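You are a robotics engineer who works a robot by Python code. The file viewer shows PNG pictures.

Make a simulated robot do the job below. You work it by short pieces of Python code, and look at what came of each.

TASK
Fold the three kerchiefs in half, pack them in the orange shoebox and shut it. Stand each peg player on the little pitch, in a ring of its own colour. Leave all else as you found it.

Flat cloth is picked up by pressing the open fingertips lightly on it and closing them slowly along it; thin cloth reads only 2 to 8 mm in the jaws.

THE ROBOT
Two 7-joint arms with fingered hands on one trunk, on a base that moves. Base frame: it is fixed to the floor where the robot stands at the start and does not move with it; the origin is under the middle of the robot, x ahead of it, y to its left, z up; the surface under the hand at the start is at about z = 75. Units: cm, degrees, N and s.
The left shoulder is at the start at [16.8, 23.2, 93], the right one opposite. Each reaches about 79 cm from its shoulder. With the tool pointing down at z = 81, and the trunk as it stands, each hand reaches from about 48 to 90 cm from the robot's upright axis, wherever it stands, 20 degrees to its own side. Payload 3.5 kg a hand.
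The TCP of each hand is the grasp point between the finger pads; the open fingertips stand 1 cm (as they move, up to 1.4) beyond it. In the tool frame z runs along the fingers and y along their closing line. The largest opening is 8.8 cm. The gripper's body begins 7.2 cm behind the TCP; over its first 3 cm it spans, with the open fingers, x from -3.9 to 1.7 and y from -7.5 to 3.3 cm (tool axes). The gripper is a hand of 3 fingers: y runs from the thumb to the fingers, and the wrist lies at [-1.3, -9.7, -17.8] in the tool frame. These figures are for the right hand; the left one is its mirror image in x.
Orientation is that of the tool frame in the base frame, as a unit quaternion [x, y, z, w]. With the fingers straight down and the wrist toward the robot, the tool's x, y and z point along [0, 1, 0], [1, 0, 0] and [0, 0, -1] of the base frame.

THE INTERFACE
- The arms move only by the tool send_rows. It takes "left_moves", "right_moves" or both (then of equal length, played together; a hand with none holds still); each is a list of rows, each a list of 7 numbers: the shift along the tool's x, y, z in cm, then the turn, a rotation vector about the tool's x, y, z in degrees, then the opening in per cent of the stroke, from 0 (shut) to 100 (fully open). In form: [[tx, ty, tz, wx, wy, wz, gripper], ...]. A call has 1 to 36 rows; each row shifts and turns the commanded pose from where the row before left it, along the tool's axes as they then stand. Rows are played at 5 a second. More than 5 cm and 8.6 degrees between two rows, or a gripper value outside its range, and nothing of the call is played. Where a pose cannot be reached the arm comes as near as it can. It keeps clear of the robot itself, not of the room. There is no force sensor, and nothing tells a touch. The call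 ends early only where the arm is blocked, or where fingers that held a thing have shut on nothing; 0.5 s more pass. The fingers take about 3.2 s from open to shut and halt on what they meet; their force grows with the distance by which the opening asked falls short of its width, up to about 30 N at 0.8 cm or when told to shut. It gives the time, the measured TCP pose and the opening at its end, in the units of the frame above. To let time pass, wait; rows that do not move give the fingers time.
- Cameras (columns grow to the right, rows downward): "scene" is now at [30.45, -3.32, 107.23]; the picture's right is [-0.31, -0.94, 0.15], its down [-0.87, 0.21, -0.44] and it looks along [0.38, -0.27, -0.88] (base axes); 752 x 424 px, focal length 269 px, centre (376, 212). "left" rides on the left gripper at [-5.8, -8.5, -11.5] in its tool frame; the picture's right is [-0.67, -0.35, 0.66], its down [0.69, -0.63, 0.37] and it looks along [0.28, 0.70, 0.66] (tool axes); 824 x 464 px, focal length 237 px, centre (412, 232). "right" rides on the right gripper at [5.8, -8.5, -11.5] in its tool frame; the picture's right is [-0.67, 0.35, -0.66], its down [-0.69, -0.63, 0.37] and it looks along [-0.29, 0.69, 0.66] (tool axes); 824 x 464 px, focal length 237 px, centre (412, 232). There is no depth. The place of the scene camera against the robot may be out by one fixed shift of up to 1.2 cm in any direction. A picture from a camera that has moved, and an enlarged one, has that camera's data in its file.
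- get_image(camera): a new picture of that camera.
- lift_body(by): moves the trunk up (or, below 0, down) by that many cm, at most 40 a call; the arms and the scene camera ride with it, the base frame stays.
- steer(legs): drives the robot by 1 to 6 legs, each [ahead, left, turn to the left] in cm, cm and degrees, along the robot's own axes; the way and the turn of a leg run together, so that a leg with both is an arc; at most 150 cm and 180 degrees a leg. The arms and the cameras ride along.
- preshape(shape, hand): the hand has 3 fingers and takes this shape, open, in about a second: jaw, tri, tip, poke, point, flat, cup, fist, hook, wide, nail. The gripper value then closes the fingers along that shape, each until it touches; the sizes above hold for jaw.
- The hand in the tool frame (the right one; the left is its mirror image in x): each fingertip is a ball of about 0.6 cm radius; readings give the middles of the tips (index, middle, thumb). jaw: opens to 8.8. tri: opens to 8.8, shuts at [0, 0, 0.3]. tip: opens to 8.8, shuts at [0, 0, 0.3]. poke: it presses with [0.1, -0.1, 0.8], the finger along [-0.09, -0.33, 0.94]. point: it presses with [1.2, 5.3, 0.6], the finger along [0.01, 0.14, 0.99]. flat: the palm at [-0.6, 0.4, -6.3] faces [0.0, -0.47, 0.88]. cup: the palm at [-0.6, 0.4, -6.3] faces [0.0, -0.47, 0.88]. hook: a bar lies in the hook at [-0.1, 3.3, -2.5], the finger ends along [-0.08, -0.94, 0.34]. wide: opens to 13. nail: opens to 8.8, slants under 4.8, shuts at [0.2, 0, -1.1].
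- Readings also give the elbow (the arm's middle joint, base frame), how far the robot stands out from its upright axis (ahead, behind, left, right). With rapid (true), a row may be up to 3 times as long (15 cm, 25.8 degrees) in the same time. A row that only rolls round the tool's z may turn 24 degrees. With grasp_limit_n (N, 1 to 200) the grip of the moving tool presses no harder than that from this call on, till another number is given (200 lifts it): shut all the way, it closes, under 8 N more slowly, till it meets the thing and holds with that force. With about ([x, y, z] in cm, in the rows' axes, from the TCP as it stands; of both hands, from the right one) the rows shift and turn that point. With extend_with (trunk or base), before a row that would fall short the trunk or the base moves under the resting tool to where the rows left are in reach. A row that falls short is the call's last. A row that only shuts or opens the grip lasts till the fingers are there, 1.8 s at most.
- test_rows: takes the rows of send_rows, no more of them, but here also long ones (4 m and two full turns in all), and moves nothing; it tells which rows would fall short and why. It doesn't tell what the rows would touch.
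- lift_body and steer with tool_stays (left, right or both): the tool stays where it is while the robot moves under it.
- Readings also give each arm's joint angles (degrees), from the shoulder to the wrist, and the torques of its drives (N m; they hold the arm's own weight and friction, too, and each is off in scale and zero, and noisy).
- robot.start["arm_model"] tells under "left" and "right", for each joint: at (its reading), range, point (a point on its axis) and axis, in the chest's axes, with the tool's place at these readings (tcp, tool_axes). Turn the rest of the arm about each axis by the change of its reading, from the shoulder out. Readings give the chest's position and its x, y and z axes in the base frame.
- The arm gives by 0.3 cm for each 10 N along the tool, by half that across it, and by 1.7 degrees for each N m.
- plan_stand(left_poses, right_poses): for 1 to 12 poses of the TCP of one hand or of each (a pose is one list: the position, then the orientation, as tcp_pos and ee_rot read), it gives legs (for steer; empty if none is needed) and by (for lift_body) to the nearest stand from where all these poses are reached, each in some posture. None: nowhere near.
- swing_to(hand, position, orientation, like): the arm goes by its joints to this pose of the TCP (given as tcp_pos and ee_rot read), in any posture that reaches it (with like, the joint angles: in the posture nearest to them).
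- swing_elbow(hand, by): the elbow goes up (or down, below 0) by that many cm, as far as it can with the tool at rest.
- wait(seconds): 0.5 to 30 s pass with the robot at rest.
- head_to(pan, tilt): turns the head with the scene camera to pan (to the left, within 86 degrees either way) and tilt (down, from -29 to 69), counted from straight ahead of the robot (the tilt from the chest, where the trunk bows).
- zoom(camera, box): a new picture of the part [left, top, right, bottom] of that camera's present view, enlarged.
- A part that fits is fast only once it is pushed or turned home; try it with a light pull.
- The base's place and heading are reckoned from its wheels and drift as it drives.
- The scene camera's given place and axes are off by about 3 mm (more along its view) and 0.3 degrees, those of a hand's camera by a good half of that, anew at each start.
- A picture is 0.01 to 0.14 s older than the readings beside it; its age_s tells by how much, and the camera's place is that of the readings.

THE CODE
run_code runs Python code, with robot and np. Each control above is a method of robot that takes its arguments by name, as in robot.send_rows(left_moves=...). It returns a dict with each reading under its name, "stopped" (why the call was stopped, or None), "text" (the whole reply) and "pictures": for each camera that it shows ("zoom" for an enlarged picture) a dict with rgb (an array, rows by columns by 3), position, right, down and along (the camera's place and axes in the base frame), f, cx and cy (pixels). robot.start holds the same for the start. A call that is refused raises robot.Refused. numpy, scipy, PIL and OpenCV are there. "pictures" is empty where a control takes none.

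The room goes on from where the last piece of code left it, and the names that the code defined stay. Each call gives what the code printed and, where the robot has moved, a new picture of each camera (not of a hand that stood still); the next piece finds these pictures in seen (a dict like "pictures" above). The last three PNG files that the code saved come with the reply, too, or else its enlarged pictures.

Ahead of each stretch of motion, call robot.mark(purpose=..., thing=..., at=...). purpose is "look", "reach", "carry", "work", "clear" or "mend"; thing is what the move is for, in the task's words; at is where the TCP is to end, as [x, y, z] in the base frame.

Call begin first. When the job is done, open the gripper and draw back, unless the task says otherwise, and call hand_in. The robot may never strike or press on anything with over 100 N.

Request:
begin()

```text
The code runs in /workdir/runs/start0.
time_s: 0.0
left_tcp_pos: [54.01, 15.13, 92.99]
left_ee_rot: [0.706, 0.708, -0.001, -0.001]
left_grip_width: 8.76
left_shape: jaw
left_fingertips: [[-0.52, 4.88, 0.25], [0.93, 5.02, 0.28], [-0.04, -4.99, 0.11]]
left_joint angles: [120.7, 74.6, -54.2, 122.8, 124.0, -121.4, 116.3]
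left_joint torques: [9.59, 2.3, 5.2, -2.09, -0.33, -0.02, 0.09]
left_elbow: [37.8, 43.0, 102.0]
right_tcp_pos: [48.99, -27.11, 99.21]
right_ee_rot: [0.706, 0.708, 0.0, 0.001]
right_grip_width: 8.76
right_shape: jaw
right_fingertips: [[0.52, 4.89, 0.16], [-0.95, 4.96, 0.33], [0.02, -4.95, 0.14]]
right_joint angles: [157.2, 102.7, -86.4, 124.0, -116.0, 109.7, -161.2]
right_joint torques: [5.72, -4.77, 4.55, -2.35, -0.27, -0.22, -0.02]
right_elbow: [24.0, -49.9, 105.4]
trunk travel left (down, up): [-3.5, 42.0]
robot x, y, heading: [-0.03, 0.07, -0.1]
stands out: [60.0, 25.0, 50.0, 57.0]
chest position: [10.88, -0.04, 92.77]
chest axes: [[0.8937, 0.0002, -0.4487], [0.0, 1.0, 0.0004], [0.4487, -0.0004, 0.8937]]
head pan, tilt: [-20.0, 38.1]
at 0 s; pictures: scene, right, left
```

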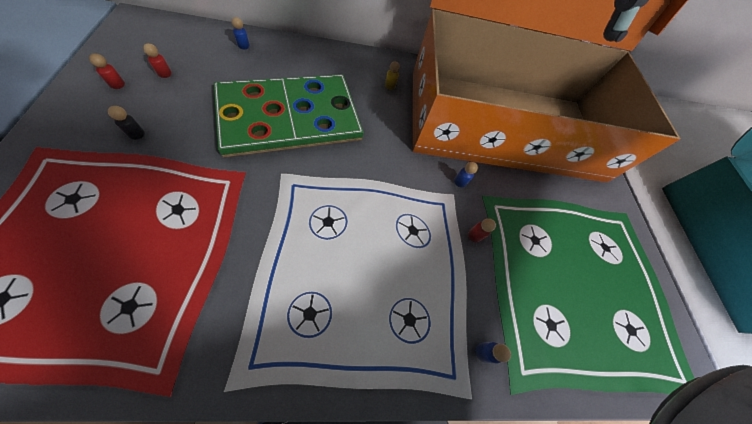

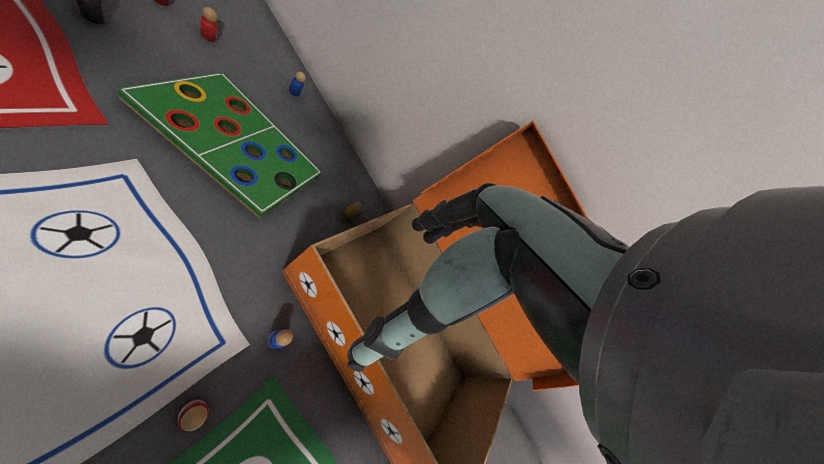

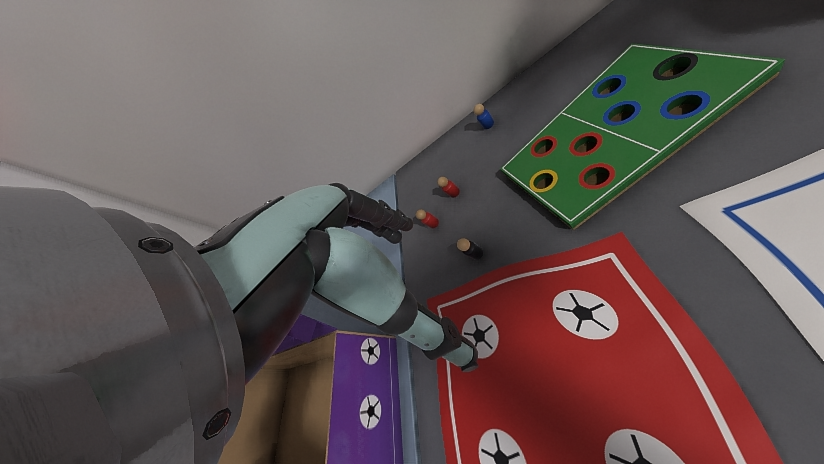

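```python
import numpy as np, cv2, json
from PIL import Image
from scipy.spatial.transform import Rotation as R
print({k:v for k,v in robot.start.items() if k not in ('pictures','text')})
S0=robot.start['pictures']
for k,p in S0.items(): print(k,{a:b for a,b in p.items() if a!='rgb'})
def save(p,name,sc=1):
    im=Image.fromarray(np.asarray(p['rgb'] if isinstance(p,dict) else p).astype(np.uint8))
    if sc!=1: im=im.resize((int(im.width*sc),int(im.height*sc)),Image.LANCZOS)
    im.save(name)
def ray(p,u,v):
    d=np.array(p['along'])+np.array(p['right'])*(u-p['cx'])/p['f']+np.array(p['down'])*(v-p['cy'])/p['f']
    return np.array(p['position'],float),d/np.linalg.norm(d)
def onz(p,u,v,z):
    o,d=ray(p,u,v); return o+d*(z-o[2])/d[2]
def proj(p,X):
    r=np.array(X,float)-np.array(p['position']); 
    zz=r@np.array(p['along'])
    return np.stack([p['cx']+p['f']*(r@np.array(p['right']))/zz,p['cy']+p['f']*(r@np.array(p['down']))/zz],-1)
def tri(*obs):
    A=np.zeros((3,3));b=np.zeros(3);rs=[]
    for p,u,v in obs:
        o,d=ray(p,u,v);M=np.eye(3)-np.outer(d,d);A+=M;b+=M@o;rs.append((o,M))
    X=np.linalg.solve(A,b)
    return X,[round(float(np.linalg.norm(M@(X-o))),2) for o,M in rs]
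np.set_printoptions(precision=2,suppress=True,linewidth=160)
Z={}
Z['a']=robot.zoom(camera='scene',box=[60,0,260,150])['pictures']['zoom']
Z['b']=robot.zoom(camera='scene',box=[200,40,420,170])['pictures']['zoom']
Z['c']=robot.zoom(camera='scene',box=[380,0,720,200])['pictures']['zoom']
for k in Z: print(k,Z[k]['rgb'].shape,{a:b for a,b in Z[k].items() if a!='rgb'}); save(Z[k],f'z{k}.png')
```

```text
{'stopped': None, 'time_s': 0.0, 'left_tcp_pos': [54.01, 15.13, 92.99], 'left_ee_rot': [0.706, 0.708, -0.001, -0.001], 'left_grip_width': 8.76, 'left_shape': 'jaw', 'left_fingertips': [[-0.52, 4.88, 0.25], [0.93, 5.02, 0.28], [-0.04, -4.99, 0.11]], 'left_joint angles': [120.7, 74.6, -54.2, 122.8, 124.0, -121.4, 116.3], 'left_joint torques': [9.59, 2.3, 5.2, -2.09, -0.33, -0.02, 0.09], 'left_elbow': [37.8, 43.0, 102.0], 'right_tcp_pos': [48.99, -27.11, 99.21], 'right_ee_rot': [0.706, 0.708, 0.0, 0.001], 'right_grip_width': 8.76, 'right_shape': 'jaw', 'right_fingertips': [[0.52, 4.89, 0.16], [-0.95, 4.96, 0.33], [0.02, -4.95, 0.14]], 'right_joint angles': [157.2, 102.7, -86.4, 124.0, -116.0, 109.7, -161.2], 'right_joint torques': [5.72, -4.77, 4.55, -2.35, -0.27, -0.22, -0.02], 'right_elbow': [24.0, -49.9, 105.4], 'trunk travel left (down, up)': [-3.5, 42.0], 'robot x, y, heading': [-0.03, 0.07, -0.1], 'stands out': [60.0, 25.0, 50.0, 57.0], 'chest position': [10.88, -0.04, 92.77], 'chest axes': [[0.8937, 0.0002, -0.4487], [0.0, 1.0, 0.0004], [0.4487, -0.0004, 0.8937]], 'head pan, tilt': [-20.0, 38.1], 'arm_model': {'left': {'at': [120.72, 74.6, -54.19, 122.82, 124.03, -121.4, 116.33], 'range': [[-66.0, 170.0], [-23.0, 147.0], [-147.0, 147.0], [2.0, 144.0], [-164.0, 164.0], [-164.0, 164.0], [-172.0, 172.0]], 'point': [[3.51, 17.34, -0.04], [5.21, 23.19, 2.84], [9.37, 29.73,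 7.48], [19.9, 43.05, 20.3], [21.37, 35.03, 25.35], [21.18, 16.48, 31.15], [26.11, 16.48, 28.73]], 'axis': [[0.0013, -0.9555, -0.2952], [-0.5151, -0.2536, 0.8188], [-0.4605, -0.7238, -0.5139], [0.8407, -0.1698, -0.5143], [0.0101, 0.9544, -0.2985], [-0.7909, 0.3833, -0.477], [-0.8979, 0.0, 0.4402]], 'slides': [False, False, False, False, False, False, False], 'tcp': [37.86, 15.21, 19.67], 'tool_axes': [[-0.0005, 1.0, -0.001], [0.8919, 0.0009, 0.4522], [0.4522, -0.0006, -0.8919]]}, 'right': {'at': [157.24, 102.68, -86.43, 123.99, -115.98, 109.68, -161.16], 'range': [[-66.0, 170.0], [-23.0, 147.0], [-147.0, 147.0], [2.0, 144.0], [-164.0, 164.0], [-164.0, 164.0], [-172.0, 172.0]], 'point': [[3.5, -17.26, -0.03], [4.26, -22.87, 3.63], [4.51, -31.28, 6.93], [6.04, -49.88, 17.14], [8.94, -44.1, 24.22], [13.84, -28.28, 34.41], [18.79, -28.28, 32.01]], 'axis': [[-0.0017, -0.9552, 0.2959], [0.9239, -0.1147, -0.365], [0.0284, -0.9309, 0.3643], [-0.9459, 0.0928, 0.3109], [0.2521, 0.8135, 0.5241], [0.326, 0.8186, -0.473], [0.8993, 0.0002, -0.4374]], 'slides': [False, False, False, False, False, False, False], 'tcp': [30.55, -27.02, 22.98], 'tool_axes': [[-0.0019, 1.0, -0.0033], [0.8905, 0.0032, 0.455], [0.455, -0.0021, -0.8905]]}}}
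scene {'position': array([ 30.45,  -3.32, 107.23]), 'right': array([-0.3051, -0.94  ,  0.1527]), 'down': array([-0.8711,  0.2106, -0.4437]), 'along': array([ 0.3849, -0.2684, -0.8831]), 'f': 269.3, 'cx': 376.0, 'cy': 212.0, 'age_s': 0.047}
right {'position': array([ 40.42, -21.28, 110.8 ]), 'right': array([ 0.3495, -0.6681,  0.6569]), 'down': array([-0.6265, -0.688 , -0.3663]), 'along': array([ 0.6967, -0.2835, -0.6589]), 'f': 236.6, 'cx': 412.0, 'cy': 232.0, 'age_s': 0.033}
left {'position': array([ 45.5 ,   9.3 , 104.65]), 'right': array([-0.3484, -0.6701, -0.6555]), 'down': array([-0.6308,  0.6849, -0.3648]), 'along': array([ 0.6934,  0.2864, -0.6612]), 'f': 236.6, 'cx': 412.0, 'cy': 232.0, 'age_s': 0.019}
a (424, 752, 3) {'position': array([ 30.45,  -3.32, 107.23]), 'right': array([-0.31, -0.94,  0.15]), 'down': array([-0.87,  0.21, -0.44]), 'along': array([ 0.38, -0.27, -0.88]), 'f': 761.2, 'cx': 986.6, 'cy': 599.3, 'age_s': 0.047}
b (424, 752, 3) {'position': array([ 30.45,  -3.32, 107.23]), 'right': array([-0.31, -0.94,  0.15]), 'down': array([-0.87,  0.21, -0.44]), 'along': array([ 0.38, -0.27, -0.88]), 'f': 878.3, 'cx': 591.3, 'cy': 561.0, 'age_s': 0.047}
c (424, 752, 3) {'position': array([ 30.45,  -3.32, 107.23]), 'right': array([-0.31, -0.94,  0.15]), 'down': array([-0.87,  0.21, -0.44]), 'along': array([ 0.38, -0.27, -0.88]), 'f': 570.9, 'cx': 7.1, 'cy': 449.4, 'age_s': 0.047}
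at 0 s; pictures: za.png, zb.png, zc.png
```

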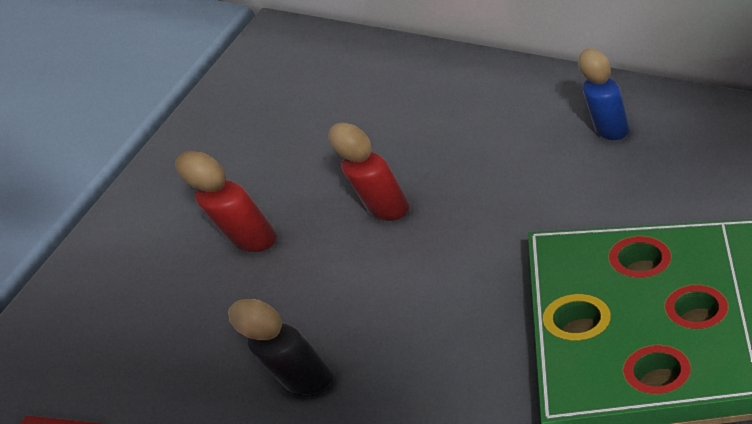

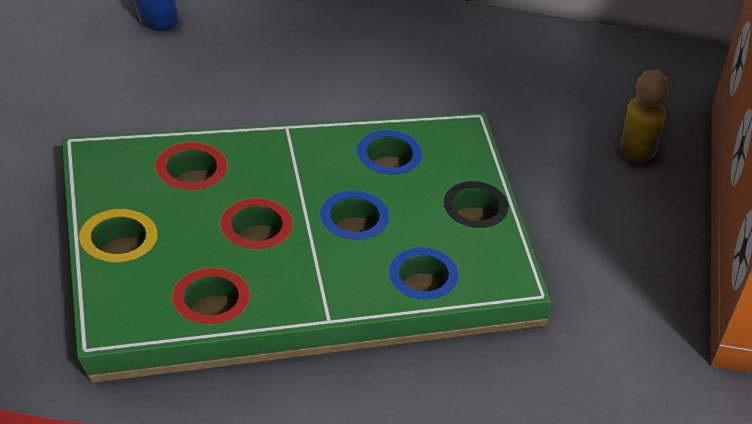

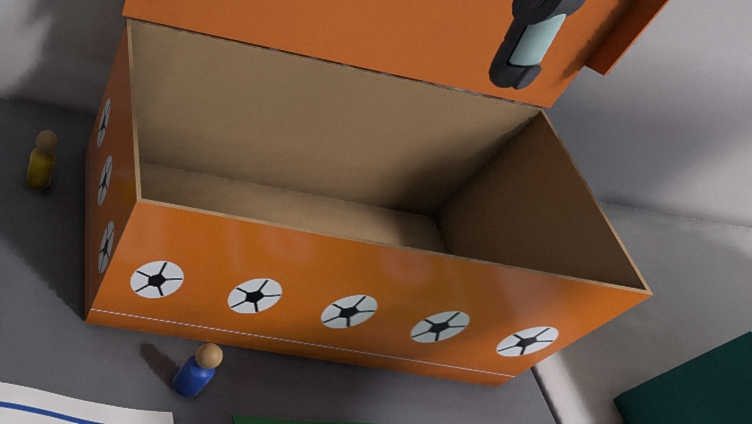

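```python
def zoom(cam,box,name=None):
    p=robot.zoom(camera=cam,box=box)['pictures']['zoom']
    if name: Z[name]=p; save(p,f'z{name}.png')
    return p
zoom('left',[480,20,800,240],'l1');zoom('right',[100,50,380,230],'r1');zoom('left',[380,80,560,280],'l2')
```

```text
at 0 s; pictures: zl1.png, zr1.png, zl2.png
```

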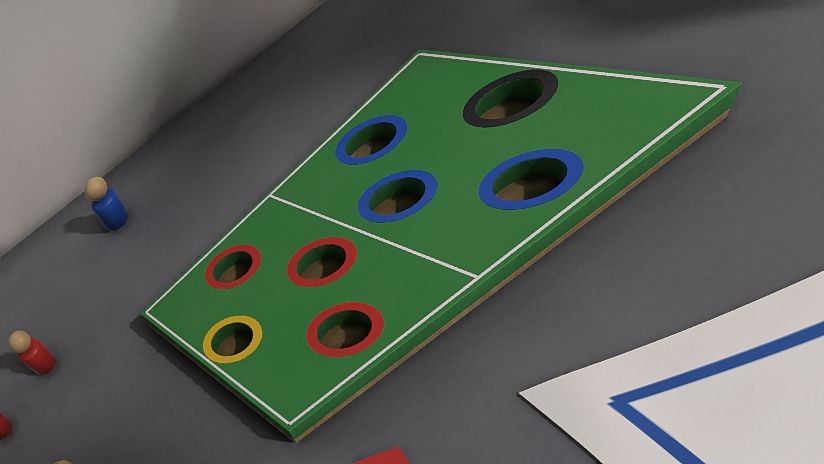

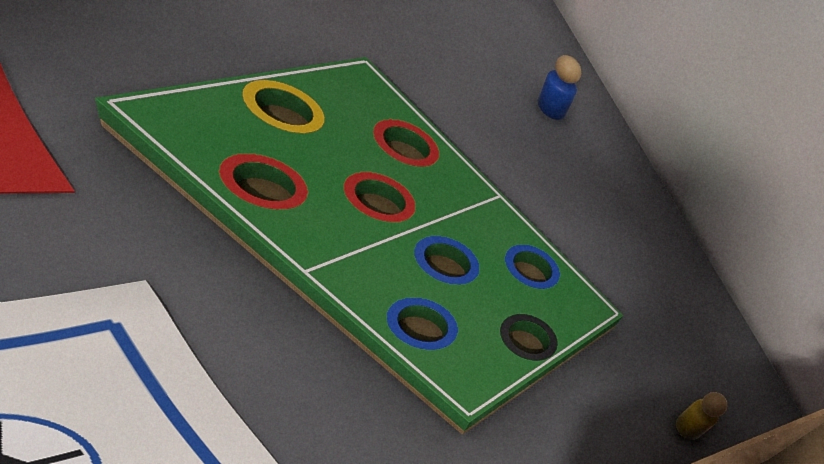

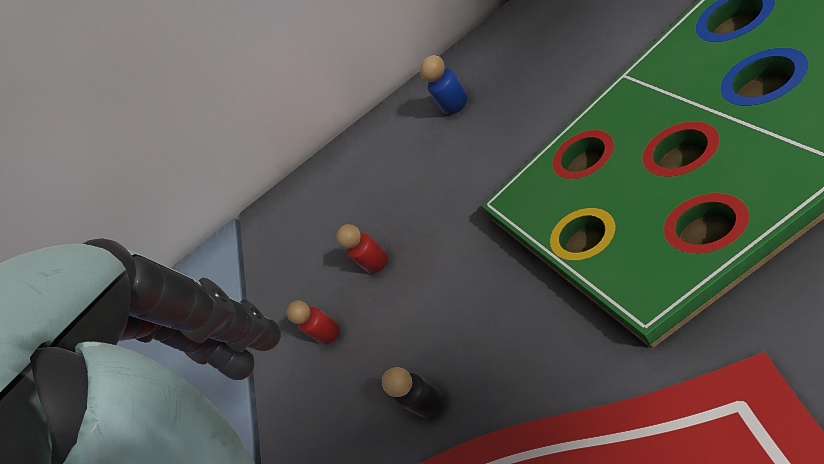

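```python
zoom('right',[250,100,620,464],'r2');zoom('right',[130,180,400,464],'r3');zoom('scene',[400,140,720,424],'d')
```

```text
at 0 s; pictures: zr2.png, zr3.png, zd.png
```

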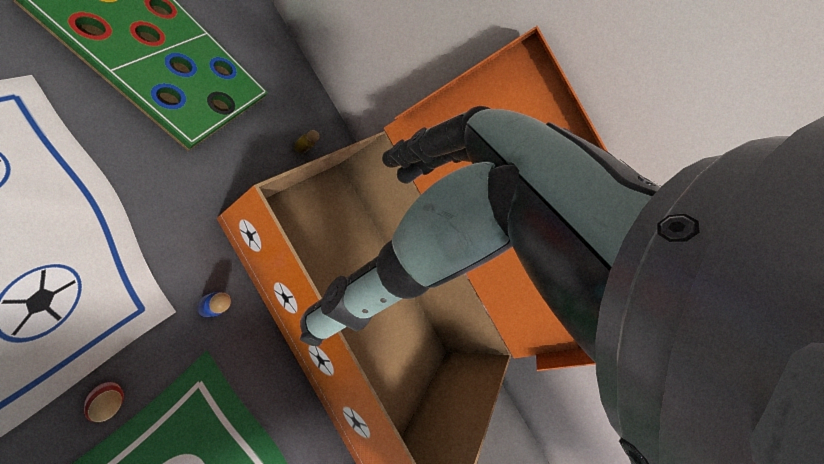

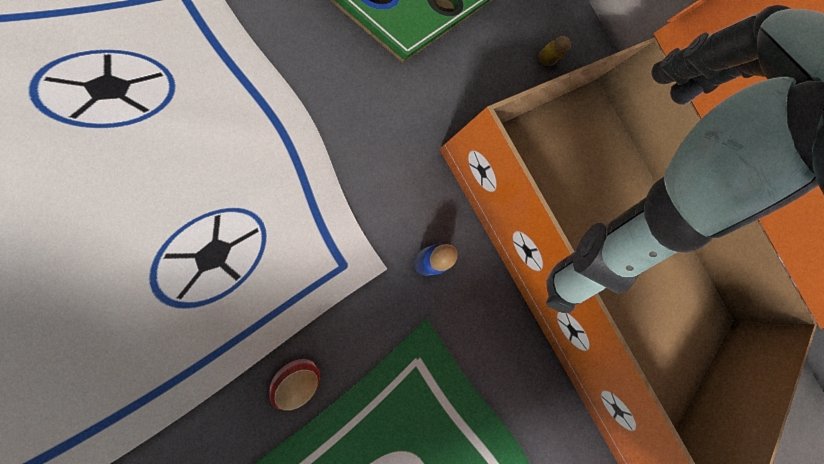

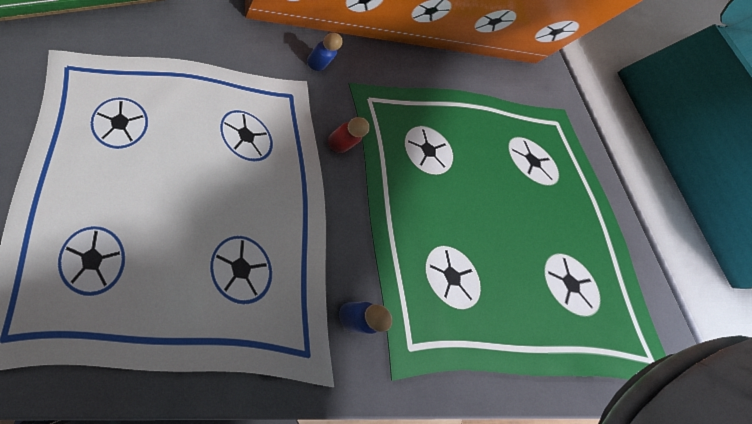

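```python
rings={'Y':((118,235),(233,339),(283,106)),'Rf':((191,166),(233,266),(406,143)),'Rm':((256,223),(322,262),(380,197)),'Rn':((211,296),(345,329),(263,181)),
'Bm':((355,215),(398,196),(447,260)),'Bf':((390,152),(371,139),(532,266)),'Bn':((424,273),(531,179),(422,323)),'K':((476,204),(510,98),(528,336))}
for k,(s,l,r) in rings.items():
    X,e=tri((Z['l1'],*l),(Z['r1'],*r)); X3,e3=tri((Z['l1'],*l),(Z['r1'],*r),(Z['b'],*s))
    print(k,X,e,'| scene at same z',onz(Z['b'],*s,X[2]),X3,e3)
print('white far-left corner',tri((Z['l1'],518,394),(Z['r1'],146,281)),onz(S0['scene'],281,174,75))
print('red corner',tri((Z['l2'],765,353),(Z['r1'],74,191)),onz(S0['scene'],245,172,75))
print('blue head',tri((Z['l1'],96,189),(Z['r1'],568,69)),tri((Z['l1'],96,189),(Z['r1'],568,69),(Z['a'],595,66)))
print('red1',tri((Z['l2'],348,237),(Z['a'],350,142)))
print('red2',tri((Z['l2'],298,312),(Z['a'],201,171)))
print('black',tri((Z['l2'],397,382),(Z['a'],255,319)))
print('yellow',tri((Z['r1'],714,405),(Z['b'],652,89)))
print('blue2',tri((Z['r3'],444,258),(Z['c'],208,356)))
print('red3',tri((Z['r3'],294,389),(Z['d'],358,127)))
print('box FL top',tri((Z['r3'],490,107),(Z['c'],137,201)))
print('box FL bot',tri((Z['r3'],442,149),(Z['c'],86,321)))
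print('box BL top',tri((Z['r2'],385,132),(Z['c'],127,19)))
print('box BR top',tri((Z['r2'],509,355),(Z['c'],543,110)))
```

```text
Y [63.84  2.52 77.37] [0.02, 0.02] | scene at same z [62.99  2.65 77.37] [63.87  2.64 77.03] [0.22, 0.2, 0.37]
Rf [67.73 -0.93 77.38] [0.01, 0.01] | scene at same z [66.74 -0.73 77.38] [67.78 -0.83 77.03] [0.26, 0.2, 0.41]
Rm [63.76 -3.2  77.31] [0.05, 0.05] | scene at same z [62.93 -2.95 77.31] [63.78 -3.1  76.99] [0.22, 0.22, 0.37]
Rn [59.84 -0.73 77.35] [0.02, 0.02] | scene at same z [59.03 -0.57 77.35] [59.84 -0.64 77.01] [0.23, 0.2, 0.37]
Bm [63.64 -7.55 77.35] [0.05, 0.05] | scene at same z [62.75 -7.25 77.35] [63.66 -7.48 77.02] [0.23, 0.24, 0.4]
Bf [67.52 -9.98 77.43] [0.04, 0.04] | scene at same z [66.49 -9.65 77.43] [67.55 -9.93 77.07] [0.24, 0.24, 0.43]
Bn [59.64 -9.81 77.37] [0.06, 0.06] | scene at same z [58.83 -9.49 77.37] [59.62 -9.76 77.04] [0.22, 0.23, 0.38]
K [ 63.48 -13.21  77.44] [0.06, 0.06] | scene at same z [ 62.56 -12.82  77.44] [ 63.5  -13.18  77.09] [0.23, 0.24, 0.41]
white far-left corner (array([53.39, -2.29, 75.56]), [0.04, 0.04]) [53.14 -2.09 75.  ]
red corner (array([54.49,  2.1 , 75.62]), [0.04, 0.04]) [54.41  2.38 75.  ]
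blue head (array([80.87, -0.56, 79.48]), [0.07, 0.07]) (array([80.99, -0.47, 79.15]), [0.2, 0.27, 0.42])
red1 (array([75.39, 11.6 , 78.76]), [0.28, 0.28])
red2 (array([73.98, 17.77, 78.54]), [0.28, 0.28])
black (array([63.85, 15.07, 78.47]), [0.23, 0.23])
yellow (array([ 68.9 , -23.75,  78.19]), [0.24, 0.24])
blue2 (array([ 46.73, -27.76,  78.01]), [0.06, 0.06])
red3 (array([ 37.88, -25.58,  78.37]), [0.04, 0.04])
box FL top (array([ 53.95, -22.51,  85.29]), [0.21, 0.21])
box FL bot (array([ 53.92, -22.53,  74.28]), [0.18, 0.18])
box BL top (array([ 72.48, -29.95,  85.28]), [0.26, 0.26])
box BR top (array([ 59.78, -63.71,  84.67]), [0.15, 0.15])
at 0 s; pictures: none, as the robot has not moved
```

```python
from scipy.optimize import least_squares
pts=[]
for k,(s,l,r) in rings.items():
    X,e=tri((Z['l1'],*l),(Z['r1'],*r)); pts.append((X,Z['b'],s))
pts.append((tri((Z['l1'],518,394),(Z['r1'],146,281))[0],S0['scene'],(281,174)))
pts.append((tri((Z['l2'],765,353),(Z['r1'],74,191))[0],S0['scene'],(245,172)))
pts.append((tri((Z['l1'],96,189),(Z['r1'],568,69))[0],Z['a'],(595,66)))
two=[((Z['l2'],348,237),(Z['a'],350,142)),((Z['l2'],298,312),(Z['a'],201,171)),((Z['l2'],397,382),(Z['a'],255,319)),((Z['r1'],714,405),(Z['b'],652,89)),((Z['r3'],444,258),(Z['c'],208,356)),((Z['r3'],294,389),(Z['d'],358,127)),((Z['r3'],490,107),(Z['c'],137,201)),((Z['r3'],442,149),(Z['c'],86,321)),((Z['r2'],385,132),(Z['c'],127,19)),((Z['r2'],509,355),(Z['c'],543,110)),((Z['r3'],387,268),(Z['d'],307,81)),((Z['r3'],427,320),(Z['d'],349,84))]
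def fix(p,x):
    q=dict(p); q['position']=np.array(p['position'])+x[:3]
    if len(x)>3:
        Rm=R.from_rotvec(np.radians(x[3:6])).as_matrix()
        for k in('right','down','along'): q[k]=Rm@np.array(p[k])
    return q
def res(x):
    r=[]
    for X,p,s in pts:
        o,d=ray(fix(p,x),*s); r+=list(np.cross(d,X-o))
    for a,b in two:
        o1,d1=ray(*a);o2,d2=ray(fix(b[0],x),*b[1:]);n=np.cross(d1,d2);r.append((o1-o2)@n/np.linalg.norm(n))
    if len(x)>3: r+=list(x[3:]*0.2)
    return np.array(r)
for n in(3,6):
    s=least_squares(res,np.zeros(n));print(s.x,np.abs(s.fun).max(),s.fun.std())
SX=s.x
F=lambda p:fix(p,SX)
for nme,(a,b) in zip('red1 red2 black yellow blue2 red3 boxFLtop boxFLbot boxBLtop boxBRtop whiteFR greenFL'.split(),two):
    print(nme,tri(a,(F(b[0]),*b[1:])))
```

```text
[ 0.32 -0.2   0.52] 0.14566305607517657 0.04402950229896382
[ 0.25 -0.28  0.53 -0.09 -0.05  0.19] 0.09619489842473783 0.030755486068027308
red1 (array([75.  , 11.41, 79.41]), [0.01, 0.01])
red2 (array([73.28, 17.37, 79.45]), [0.02, 0.02])
black (array([63.44, 14.75, 79.34]), [0.0, 0.0])
yellow (array([ 68.15, -23.57,  79.35]), [0.01, 0.01])
blue2 (array([ 46.56, -27.45,  79.34]), [0.05, 0.05])
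red3 (array([ 38.02, -25.4 ,  79.6 ]), [0.0, 0.0])
boxFLtop (array([ 53.58, -22.38,  86.32]), [0.02, 0.02])
boxFLbot (array([ 53.58, -22.41,  75.59]), [0.02, 0.02])
boxBLtop (array([ 71.57, -29.55,  86.29]), [0.0, 0.0])
boxBRtop (array([ 58.42, -60.45,  86.63]), [0.02, 0.02])
whiteFR (array([ 44.75, -25.39,  75.97]), [0.03, 0.03])
greenFL (array([ 43.57, -29.99,  75.54]), [0.02, 0.02])
at 0 s; pictures: none, as the robot has not moved
```

```python
robot.mark(purpose='look',thing='red kerchief and the table around it',at=[54.0,15.1,93.0])
r=robot.head_to(pan=15,tilt=38); print(r['text']); S1=r['pictures']['scene']; print({a:b for a,b in S1.items() if a!='rgb'})
```

```text
time_s: 1.4
left_tcp_pos: [54.03, 15.13, 93.03]
left_ee_rot: [0.707, 0.707, -0.001, -0.001]
left_grip_width: 8.76
left_shape: jaw
left_fingertips: [[-0.52, 4.88, 0.25], [0.93, 5.02, 0.28], [-0.04, -4.99, 0.11]]
left_joint angles: [120.8, 74.6, -54.2, 122.7, 124.1, -121.5, 116.3]
left_joint torques: [9.46, 2.33, 5.08, -2.14, -0.34, -0.01, 0.04]
left_elbow: [37.8, 43.0, 102.0]
right_tcp_pos: [49.01, -27.11, 99.24]
right_ee_rot: [0.706, 0.708, 0.001, 0.001]
right_grip_width: 8.76
right_shape: jaw
right_fingertips: [[0.52, 4.89, 0.16], [-0.95, 4.96, 0.33], [0.02, -4.95, 0.14]]
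right_joint angles: [157.2, 102.6, -86.4, 123.9, -116.0, 109.7, -161.2]
right_joint torques: [5.72, -4.65, 4.63, -2.37, -0.27, -0.23, -0.01]
right_elbow: [24.0, -49.9, 105.4]
trunk travel left (down, up): [-3.5, 42.0]
robot x, y, heading: [-0.03, 0.07, -0.1]
stands out: [60.0, 25.0, 50.0, 57.0]
chest position: [10.88, -0.04, 92.77]
chest axes: [[0.8937, 0.0002, -0.4487], [0.0, 1.0, 0.0004], [0.4487, -0.0004, 0.8937]]
head pan, tilt: [15.0, 38.1]
Traceback (most recent call last):
  File "code6", line 3, in <module>
    r=robot.head_to(pan=15,tilt=38); print(r['text']); S1=r['pictures']['scene']; print({a:b for a,b in S1.items() if a!='rgb'})
                                                          ~~~~~~~~~~~~~^^^^^^^^^
KeyError: 'scene'
at 1 s; pictures: scene
```

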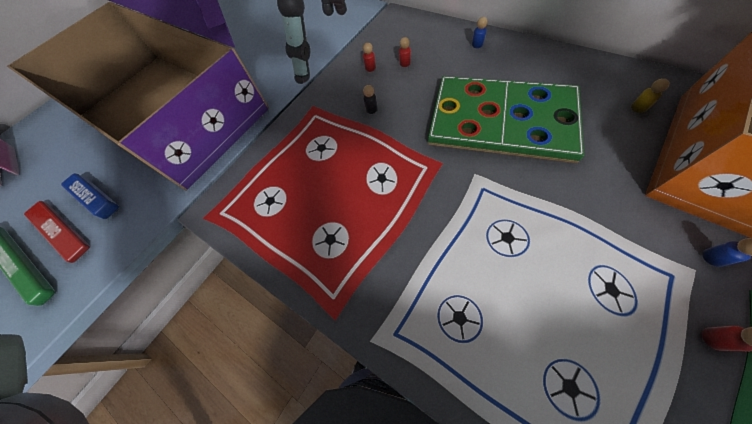

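```python
S1=seen['scene']; print({a:b for a,b in S1.items() if a!='rgb'})
def ortho(p,x0,x1,y0,y1,z,res=0.1,grid=5,name=None):
    xs=np.arange(x1,x0,-res);ys=np.arange(y1,y0,-res)
    X,Y=np.meshgrid(xs,ys,indexing='ij')
    P=np.stack([X,Y,np.full_like(X,z)],-1)
    uv=proj(p,P).astype(np.float32)
    bad=((P-np.array(p['position']))@np.array(p['along']))<=0
    uv[bad]=-10
    im=cv2.remap(np.asarray(p['rgb']).astype(np.uint8),uv[...,0]-0.5,uv[...,1]-0.5,cv2.INTER_CUBIC)
    if grid:
        ov=im.copy()
        for x in np.arange(np.ceil(x0/grid)*grid,x1,grid):
            i=int(round((x1-x)/res));cv2.line(ov,(0,i),(im.shape[1],i),(255,255,0),1);cv2.putText(im,f'{x:g}',(2,i-2),0,0.4,(255,255,255),1);cv2.putText(ov,f'{x:g}',(2,i-2),0,0.4,(255,255,255),1)
        for y in np.arange(np.ceil(y0/grid)*grid,y1,grid):
            j=int(round((y1-y)/res));cv2.line(ov,(j,0),(j,im.shape[0]),(255,255,0),1);cv2.putText(im,f'{y:g}',(j+2,12),0,0.4,(255,255,255),1);cv2.putText(ov,f'{y:g}',(j+2,12),0,0.4,(255,255,255),1)
        im=cv2.addWeighted(im,0.7,ov,0.3,0)
    if name: Image.fromarray(im).save(name)
    return im
ortho(F(S0['scene']),5,95,-75,45,75.5,name='o0.png');ortho(F(S1),5,95,-55,65,75.5,name='o1.png');
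```

```text
{'position': array([ 30.67,   2.43, 107.12]), 'right': array([ 0.23, -0.97, -0.12]), 'down': array([-0.89, -0.16, -0.44]), 'along': array([ 0.4 ,  0.2 , -0.89]), 'f': 269.3, 'cx': 376.0, 'cy': 212.0, 'age_s': 0.03}
at 1 s; pictures: o0.png, o1.png
```

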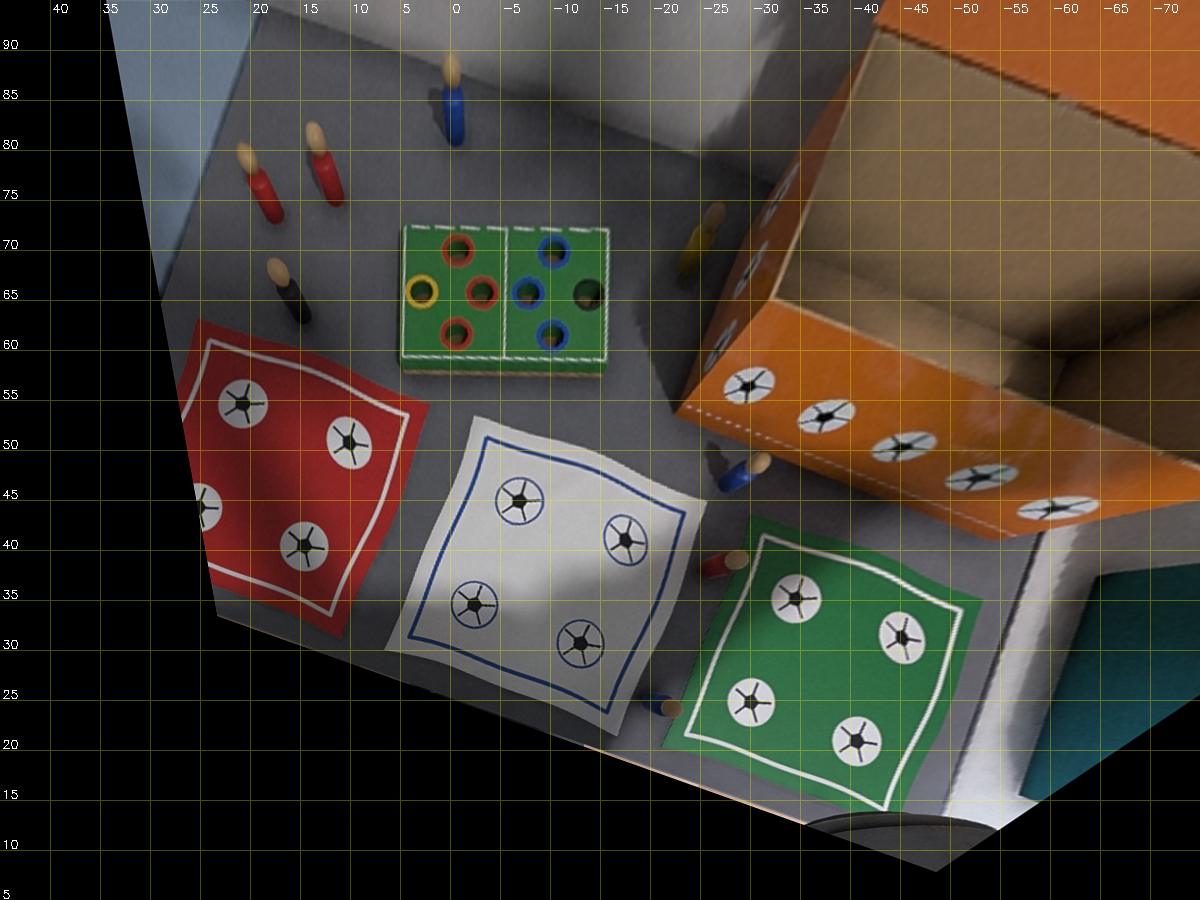

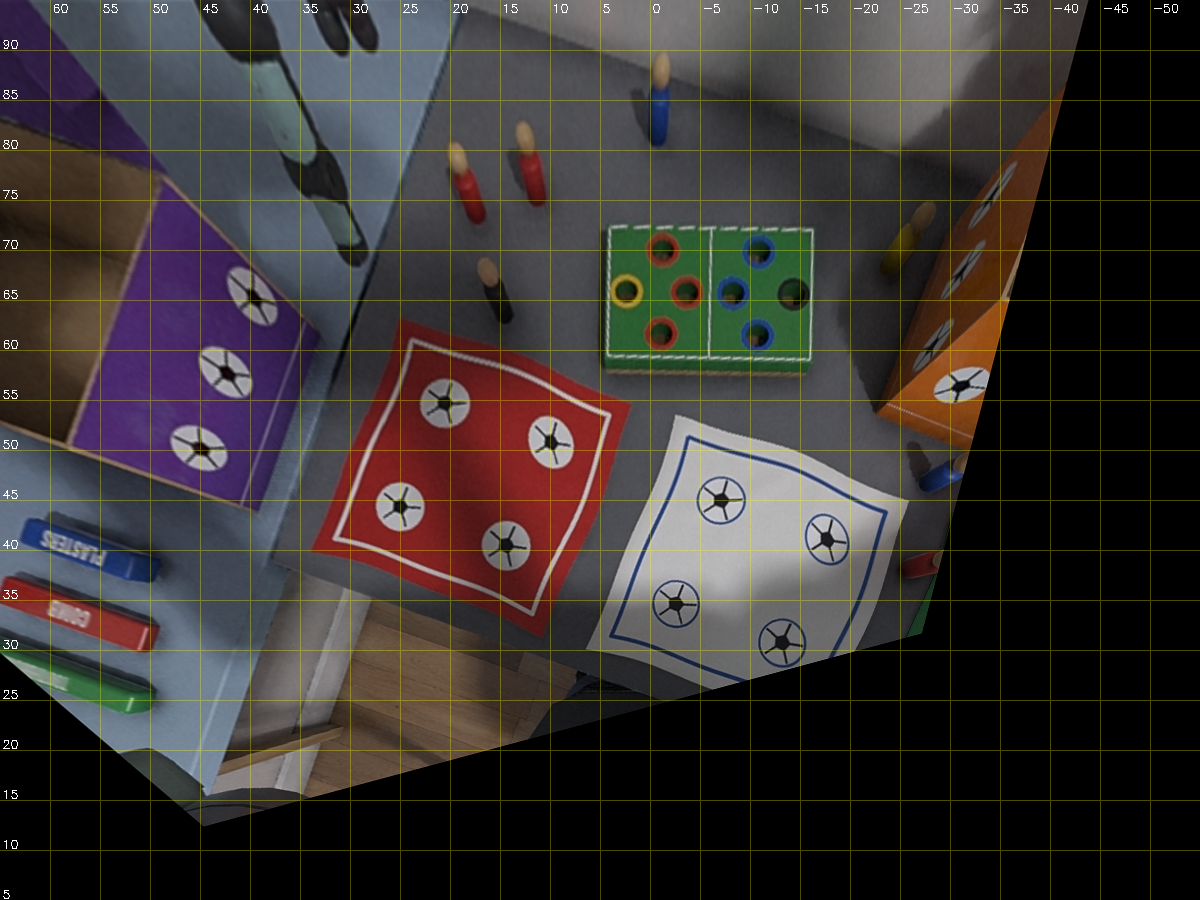

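```python
TH=np.radians(-20.3)
U=np.array([np.cos(TH),np.sin(TH),0]);V=np.array([-np.sin(TH),np.cos(TH),0]);ZZ=np.array([0,0,1.])
def T2B(u,v,z): return u*U+v*V+z*ZZ
def B2T(X): X=np.array(X,float); return np.stack([X@U,X@V,X[...,2]],-1)
R0=np.array([[0,1,0],[1,0,0],[0,0,-1.]]).T
def ori(yaw,pitch=0,roll=0):
    # yaw about base z; pitch>0: fingers lean away from the wrist side (forward); roll about the closing line
    return R.from_euler('z',yaw,degrees=True).as_matrix()@R.from_euler('y',-pitch,degrees=True).as_matrix()@R.from_euler('x',roll,degrees=True).as_matrix()@R0
def pose(X,M): return list(map(float,X))+list(map(float,R.from_matrix(M).as_quat()))
Y0=np.degrees(TH)
def pair(u,v,z,h=9.3,p=0): return pose(T2B(u,v+h,z),ori(Y0,p)),pose(T2B(u,v-h,z),ori(Y0,p))
def ps(lst):
    L=[a for a,b in lst];Rr=[b for a,b in lst]
    r=robot.plan_stand(left_poses=L,right_poses=Rr); return r['text'] if r else None
cl={'red':33,'white':3.9,'green':-25.5}
box=[pair(62,-20,101),pair(73,-20,78)]
for k,v in cl.items():
    a=[pair(38.5,v,76.5),pair(38.5,v,90),pair(48,v,78)]
    print(k,ps(a)); print(' +box',ps(a+box))
print('all',ps([pair(38.5,v,z) for v in cl.values() for z in (76.5,90)]+box))
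```

```text
red legs: []
by: 0.0
 +box legs: None
by: None
white legs: [[-7.5, 0.0, 0.0]]
by: 10.0
 +box legs: None
by: None
green legs: [[-7.5, 0.0, 0.0], [0.0, 0.0, -15.0]]
by: 0.0
 +box legs: None
by: None
all legs: None
by: None
at 1 s; pictures: scene
```

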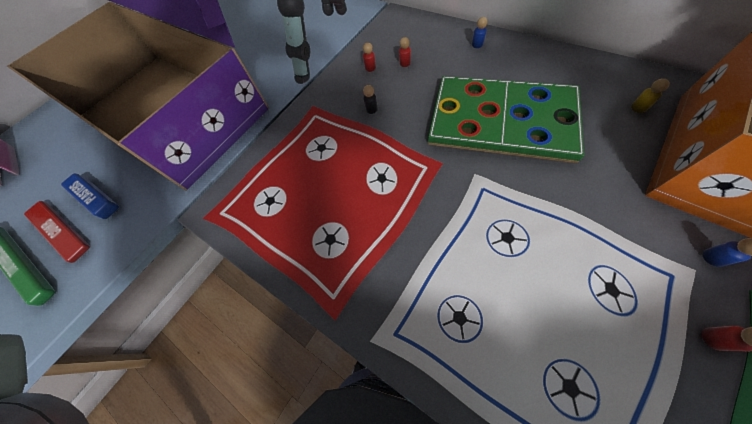

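```python
AM=robot.start['arm_model']
def rot(a,t):
    K=np.array([[0,-a[2],a[1]],[a[2],0,-a[0]],[-a[1],a[0],0]]);return np.eye(3)+np.sin(t)*K+(1-np.cos(t))*K@K
AMn={h:dict(at=np.array(m['at']),rg=np.array(m['range']),pt=np.array(m['point']),ax=np.array(m['axis'])/np.linalg.norm(m['axis'],axis=1)[:,None],tcp=np.array(m['tcp']),M=R.from_matrix(np.array(m['tool_axes']).T).as_matrix()) for h,m in AM.items()}
def fk(h,q):
    m=AMn[h];Rr=np.eye(3);t=np.zeros(3);P=[];A=[]
    for i in range(7):
        P.append(Rr@m['pt'][i]+t);A.append(Rr@m['ax'][i])
        Ri=rot(m['ax'][i],np.radians(q[i]-m['at'][i]))
        t=t+Rr@(m['pt'][i]-Ri@m['pt'][i]);Rr=Rr@Ri
    return Rr@m['tcp']+t,Rr@m['M'],np.array(P),np.array(A)
def ik(h,X,M,q0,it=60):
    m=AMn[h];q=np.array(q0,float);lo=m['rg'][:,0]+2;hi=m['rg'][:,1]-2
    for _ in range(it):
        p,Mm,P,A=fk(h,q);e=np.r_[X-p,20*R.from_matrix(M@Mm.T).as_rotvec()]
        if np.linalg.norm(e)<0.03:break
        J=np.r_[np.cross(A,p-P).T,20*A.T]
        w=np.ones(7)
        for k in range(2):
            Jw=J*w;dq=w*(Jw.T@np.linalg.solve(Jw@Jw.T+1.0*np.eye(6),e))
            w=np.where(((q>=hi)&(dq>0))|((q<=lo)&(dq<0)),0,w)
        dq=np.degrees(dq);dq*=min(1,15/max(1e-9,np.abs(dq).max()));q=np.clip(q+dq,lo,hi)
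    return q,np.linalg.norm(e),P
CH0=(np.array(robot.start['chest position']),np.array(robot.start['chest axes']).T)
def chest_at(u,v,yaw,ch=CH0):
    Rz=R.from_euler('z',yaw,degrees=True).as_matrix();return T2B(u,v,0)+Rz@ch[0],Rz@ch[1]
def reach(h,X,M,ch,q0=None):
    q,e,P=ik(h,ch[1].T@(X-ch[0]),ch[1].T@M,AMn[h]['at'] if q0 is None else q0)
    return q,e,(ch[1]@P.T).T+ch[0]
for z,p in((76.5,0),(90,0),(101,0),(101,20),(78,-15)):
  for h in('left','right'):
    print(h,'z',z,'pitch',p,'rows: ahead 35..95, columns: left 50..-50')
    for u in range(35,100,5):
        print(u,''.join('#' if reach(h,T2B(u,v,z),ori(Y0,p),chest_at(0,0,Y0))[1]<0.2 else '.' for v in range(50,-51,-5)))
```

```text
left z 76.5 pitch 0 rows: ahead 35..95, columns: left 50..-50
35 ...........######....
40 ..........#######....
45 ###......########....
50 #################....
55 ################.....
60 ################.....
65 ###############......
70 ##############.......
75 #############........
80 .##########..........
85 ....####.............
90 .....................
95 .....................
right z 76.5 pitch 0 rows: ahead 35..95, columns: left 50..-50
35 ....######...........
40 ....#######..........
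45 ....########......##.
50 ....##########.#####.
55 .....###############.
60 .....###############.
65 ......##############.
70 .......############..
75 ........##########...
80 ..........#######....
85 .....................
90 .....................
95 .....................
left z 90 pitch 0 rows: ahead 35..95, columns: left 50..-50
35 ..........#######....
40 .##......########....
45 #################....
50 #################....
55 ################.....
60 ###############......
65 ###############......
70 ##############.......
75 ############.........
80 ..########...........
85 .....................
90 .....................
95 .....................
right z 90 pitch 0 rows: ahead 35..95, columns: left 50..-50
35 ....#######..........
40 ....########.........
45 ....##############...
50 ....###############..
55 .....##############..
60 ......############...
65 ......############...
70 .......###########...
75 .........########....
80 ...........####......
85 .....................
90 .....................
95 .....................
left z 101 pitch 0 rows: ahead 35..95, columns: left 50..-50
35 #####...#########....
40 #################....
45 ################.....
50 ################.....
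55 ###############......
60 ###############......
65 ##############.......
70 ############.........
75 ..#########..........
80 .....................
85 .....................
90 .....................
95 .....................
right z 101 pitch 0 rows: ahead 35..95, columns: left 50..-50
35 .....############....
40 ....#############....
45 .....############....
50 .....############....
55 ......###########....
60 ......###########....
65 .......#########.....
70 .........#######.....
75 ...........###.......
80 .....................
85 .....................
90 .....................
95 .....................
left z 101 pitch 20 rows: ahead 35..95, columns: left 50..-50
35 ..##.....#....###....
40 ######..#########....
45 #################....
50 #################....
55 ################.....
60 ################.....
65 ###############......
70 ##############.......
75 #############........
80 .###########.........
85 ...######............
90 .....................
95 .....................
right z 101 pitch 20 rows: ahead 35..95, columns: left 50..-50
35 .....#######.........
40 ....#########...##...
45 ....##############...
50 ....###############..
55 .....##############..
60 .....##############..
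65 ......#############..
70 .......############..
75 ........##########...
80 .........########....
85 ............###......
90 .....................
95 .....................
left z 78 pitch -15 rows: ahead 35..95, columns: left 50..-50
35 ..........#######....
40 ###......########....
45 #################....
50 ################.....
55 ################.....
60 ###############......
65 ##############.......
70 #############........
75 .##########..........
80 ....####.............
85 .....................
90 .....................
95 .....................
right z 78 pitch -15 rows: ahead 35..95, columns: left 50..-50
35 ....#######..........
40 ....########......#..
45 ....###############..
50 .....##############..
55 .....##############..
60 ......############...
65 .......###########...
70 ........#########....
75 ..........#####......
80 .....................
85 .....................
90 .....................
95 .....................
at 1 s; pictures: none, as the robot has not moved
```

```python
robot.mark(purpose='look',thing='orange shoebox and the room to drive on the right',at=[49.0,-27.1,99.2])
r=robot.head_to(pan=-70,tilt=22); print(r['head pan, tilt'])
```

```text
[-70.1, 22.0]
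at 3 s; pictures: scene
```

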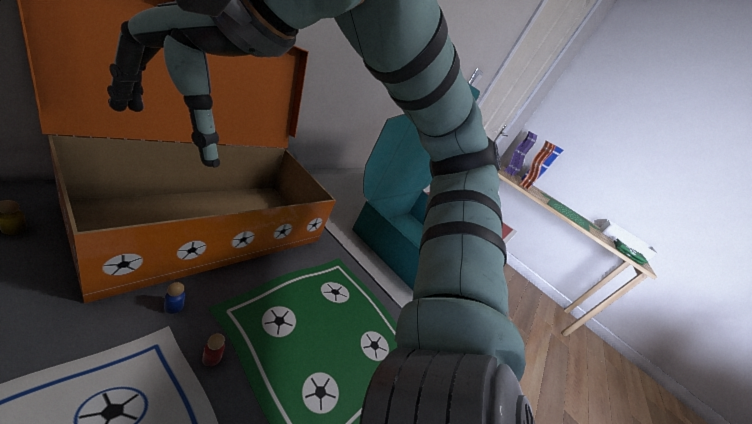

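```python
S2=seen['scene']; print({a:b for a,b in S2.items() if a!='rgb'})
zoom('scene',[0,0,400,320],'e');zoom('scene',[300,40,620,330],'f');zoom('right',[380,100,640,420],'r4')
```

```text
{'position': array([ 26.83,  -9.83, 112.19]), 'right': array([-0.84, -0.34,  0.42]), 'down': array([-0.53,  0.35, -0.77]), 'along': array([ 0.11, -0.87, -0.48]), 'f': 269.3, 'cx': 376.0, 'cy': 212.0, 'age_s': 0.03}
at 3 s; pictures: ze.png, zf.png, zr4.png
```

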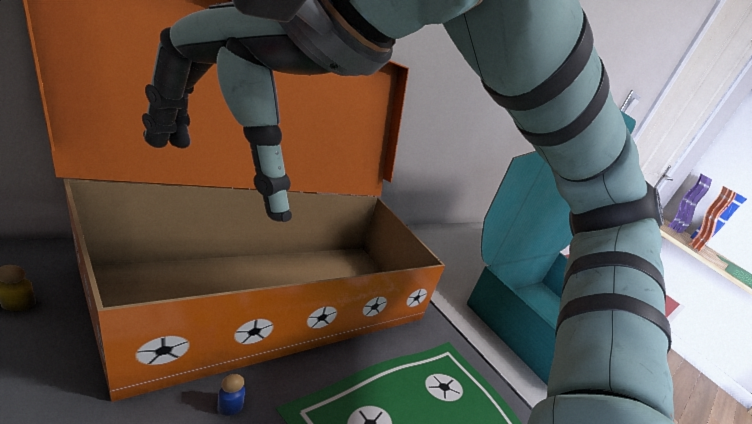

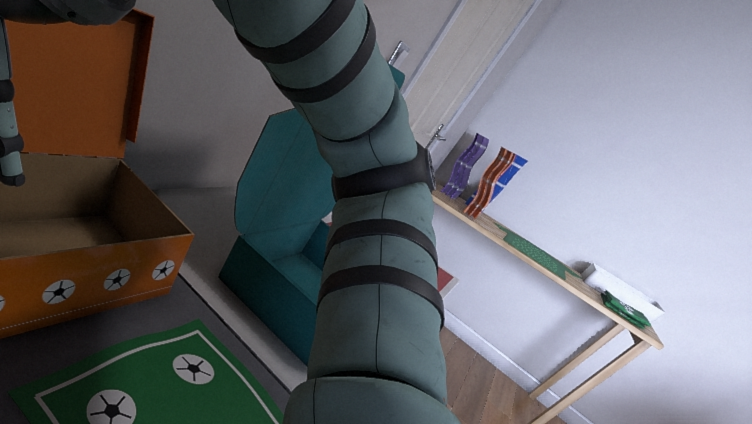

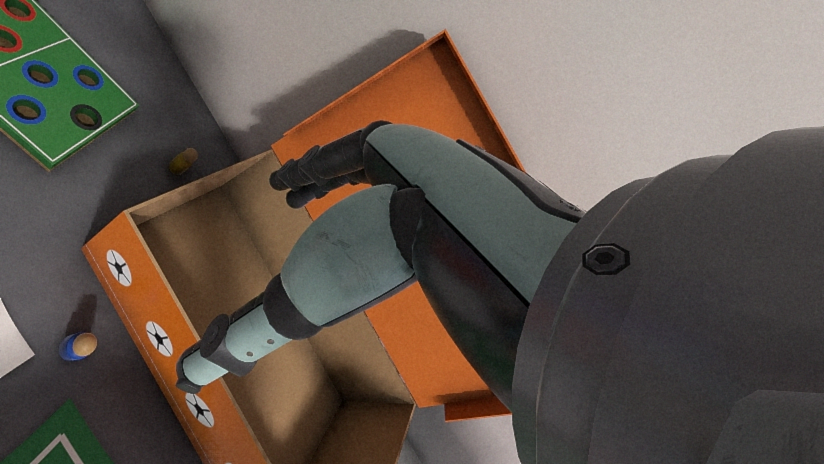

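```python
e=F(Z['e']);c=F(Z['c']);s0=F(S0['scene']);s1=F(S1)
def pt(n,X): 
    if isinstance(X,tuple): print(n,B2T(X[0]),X[1])
    else: print(n,B2T(X))
pt('FLtop',tri((e,100,310),(Z['r3'],490,107),(c,137,201)))
for n,uv,uv2 in (('FL',(100,310),(137,201)),('FR',(445,265),(652,293)),('BR',(378,197),(543,110)),('BL',(64,179),(127,19))):
    print(n,B2T(onz(e,*uv,86.3)),B2T(onz(c,*uv2,86.3)),B2T(tri((e,*uv),(c,*uv2))[0]))
print('FLbot',B2T(onz(e,111,401,75.5)),'FRbot',B2T(onz(e,424,318,75.5)),B2T(onz(c,499,387,75.5)))
def onu(p,uu,vv,u):
    o,d=ray(p,uu,vv);return o+d*(u-o@U)/(d@U)
def onv(p,uu,vv,v):
    o,d=ray(p,uu,vv);return o+d*(v-o@V)/(d@V)
print('lid top-left skirt corner',B2T(onv(Z['r4'],444,30,-2.5)),'lid hinge',B2T(onv(Z['r4'],272,146,-2.5)),'skirt start',B2T(onv(Z['r4'],284,133,-2.5)))
for n,uv in (('skirt top',(408,68)),('inner top',(392,63)),('skirt bot',(392,181)),('inner bot',(383,178)),('hinge',(382,196))): print(n,B2T(onv(e,*uv,-37.5)))
pt('teal corner',tri((e,468,304),(s0,664,188)));pt('teal top',tri((e,488,266),(s0,731,153)))
for n,uv in (('lid1',(482,225)),('lid2',(513,158)),('lid3',(636,122))): print(n,B2T(onv(e,*uv,-50)),B2T(onv(e,*uv,-70)))
for n,p,uvs in (('red',s1,[(314,106),(442,163),(337,318),(203,217)]),('white',s0,[(281,174),(454,194),(472,399),(225,391)]),('green',s0,[(483,197),(626,213),(511,394)])):
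    print(n,[B2T(onz(p,*uv,75.55))[:2] for uv in uvs])
print('purple',B2T(onz(s1,186,188,75.5)),B2T(onz(s1,268,110,75.5)),B2T(onz(s1,118,143,86.3)),B2T(onz(s1,233,50,86.3)))
print('table edge',B2T(onz(s1,183,224,75.5)),B2T(onz(s1,357,363,75.5)),'wall',B2T(onz(s1,388,4,75.5)),B2T(onz(s1,640,58,75.5)))
```

```text
FLtop [58.01 -2.34 86.28] [0.13, 0.05, 0.09]
FL [57.91 -2.21 86.3 ] [58.01 -2.42 86.3 ] [57.3  -2.17 86.85]
FR [ 57.19 -36.35  86.3 ] [ 57.39 -36.73  86.3 ] [ 56.71 -35.68  86.79]
BR [ 76.35 -36.69  86.3 ] [ 76.47 -37.14  86.3 ] [ 74.95 -35.64  87.04]
BL [77.15 -2.57 86.3 ] [77.36 -2.88 86.3 ] [75.67 -2.5  87.09]
FLbot [57.9  -2.06 75.5 ] FRbot [ 57.08 -36.77  75.5 ] [ 57.18 -36.73  75.5 ]
lid top-left skirt corner [ 78.33  -2.5  106.59] lid hinge [77.06 -2.5  86.77] skirt start [73.49 -2.5  91.56]
skirt top [ 79.15 -37.5  106.29]
inner top [ 83.15 -37.5  105.61]
skirt bot [ 75.16 -37.5   90.03]
inner bot [ 77.55 -37.5   89.26]
hinge [ 76.47 -37.5   86.46]
teal corner [ 56.67 -46.25  76.53] [0.09, 0.09]
teal top [ 56.91 -46.38  85.26] [0.33, 0.33]
lid1 [ 63.83 -50.    88.53] [ 77.82 -70.    78.84]
lid2 [ 63.94 -50.   101.45] [ 77.98 -70.    96.94]
lid3 [ 48.82 -50.   114.15] [ 56.8  -70.   114.72]
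red [array([50.66, 45.22]), array([50.56, 20.87]), array([25.9 , 21.01]), array([25.81, 45.83])]
white [array([50.9 , 16.33]), array([51.07, -8.53]), array([25.9 , -8.16]), array([25.98, 16.54])]
green [array([ 51.16, -13.1 ]), array([ 51.44, -37.68]), array([ 26.44, -12.69])]
purple [27.64 52.44 75.5 ] [46.11 52.23 75.5 ] [27.44 52.19 86.3 ] [46.22 52.02 86.3 ]
table edge [23.43 47.68 75.5 ] [23.56 16.49 75.5 ] wall [81.67 50.06 75.5 ] [83.37  3.63 75.5 ]
at 3 s; pictures: none, as the robot has not moved
```

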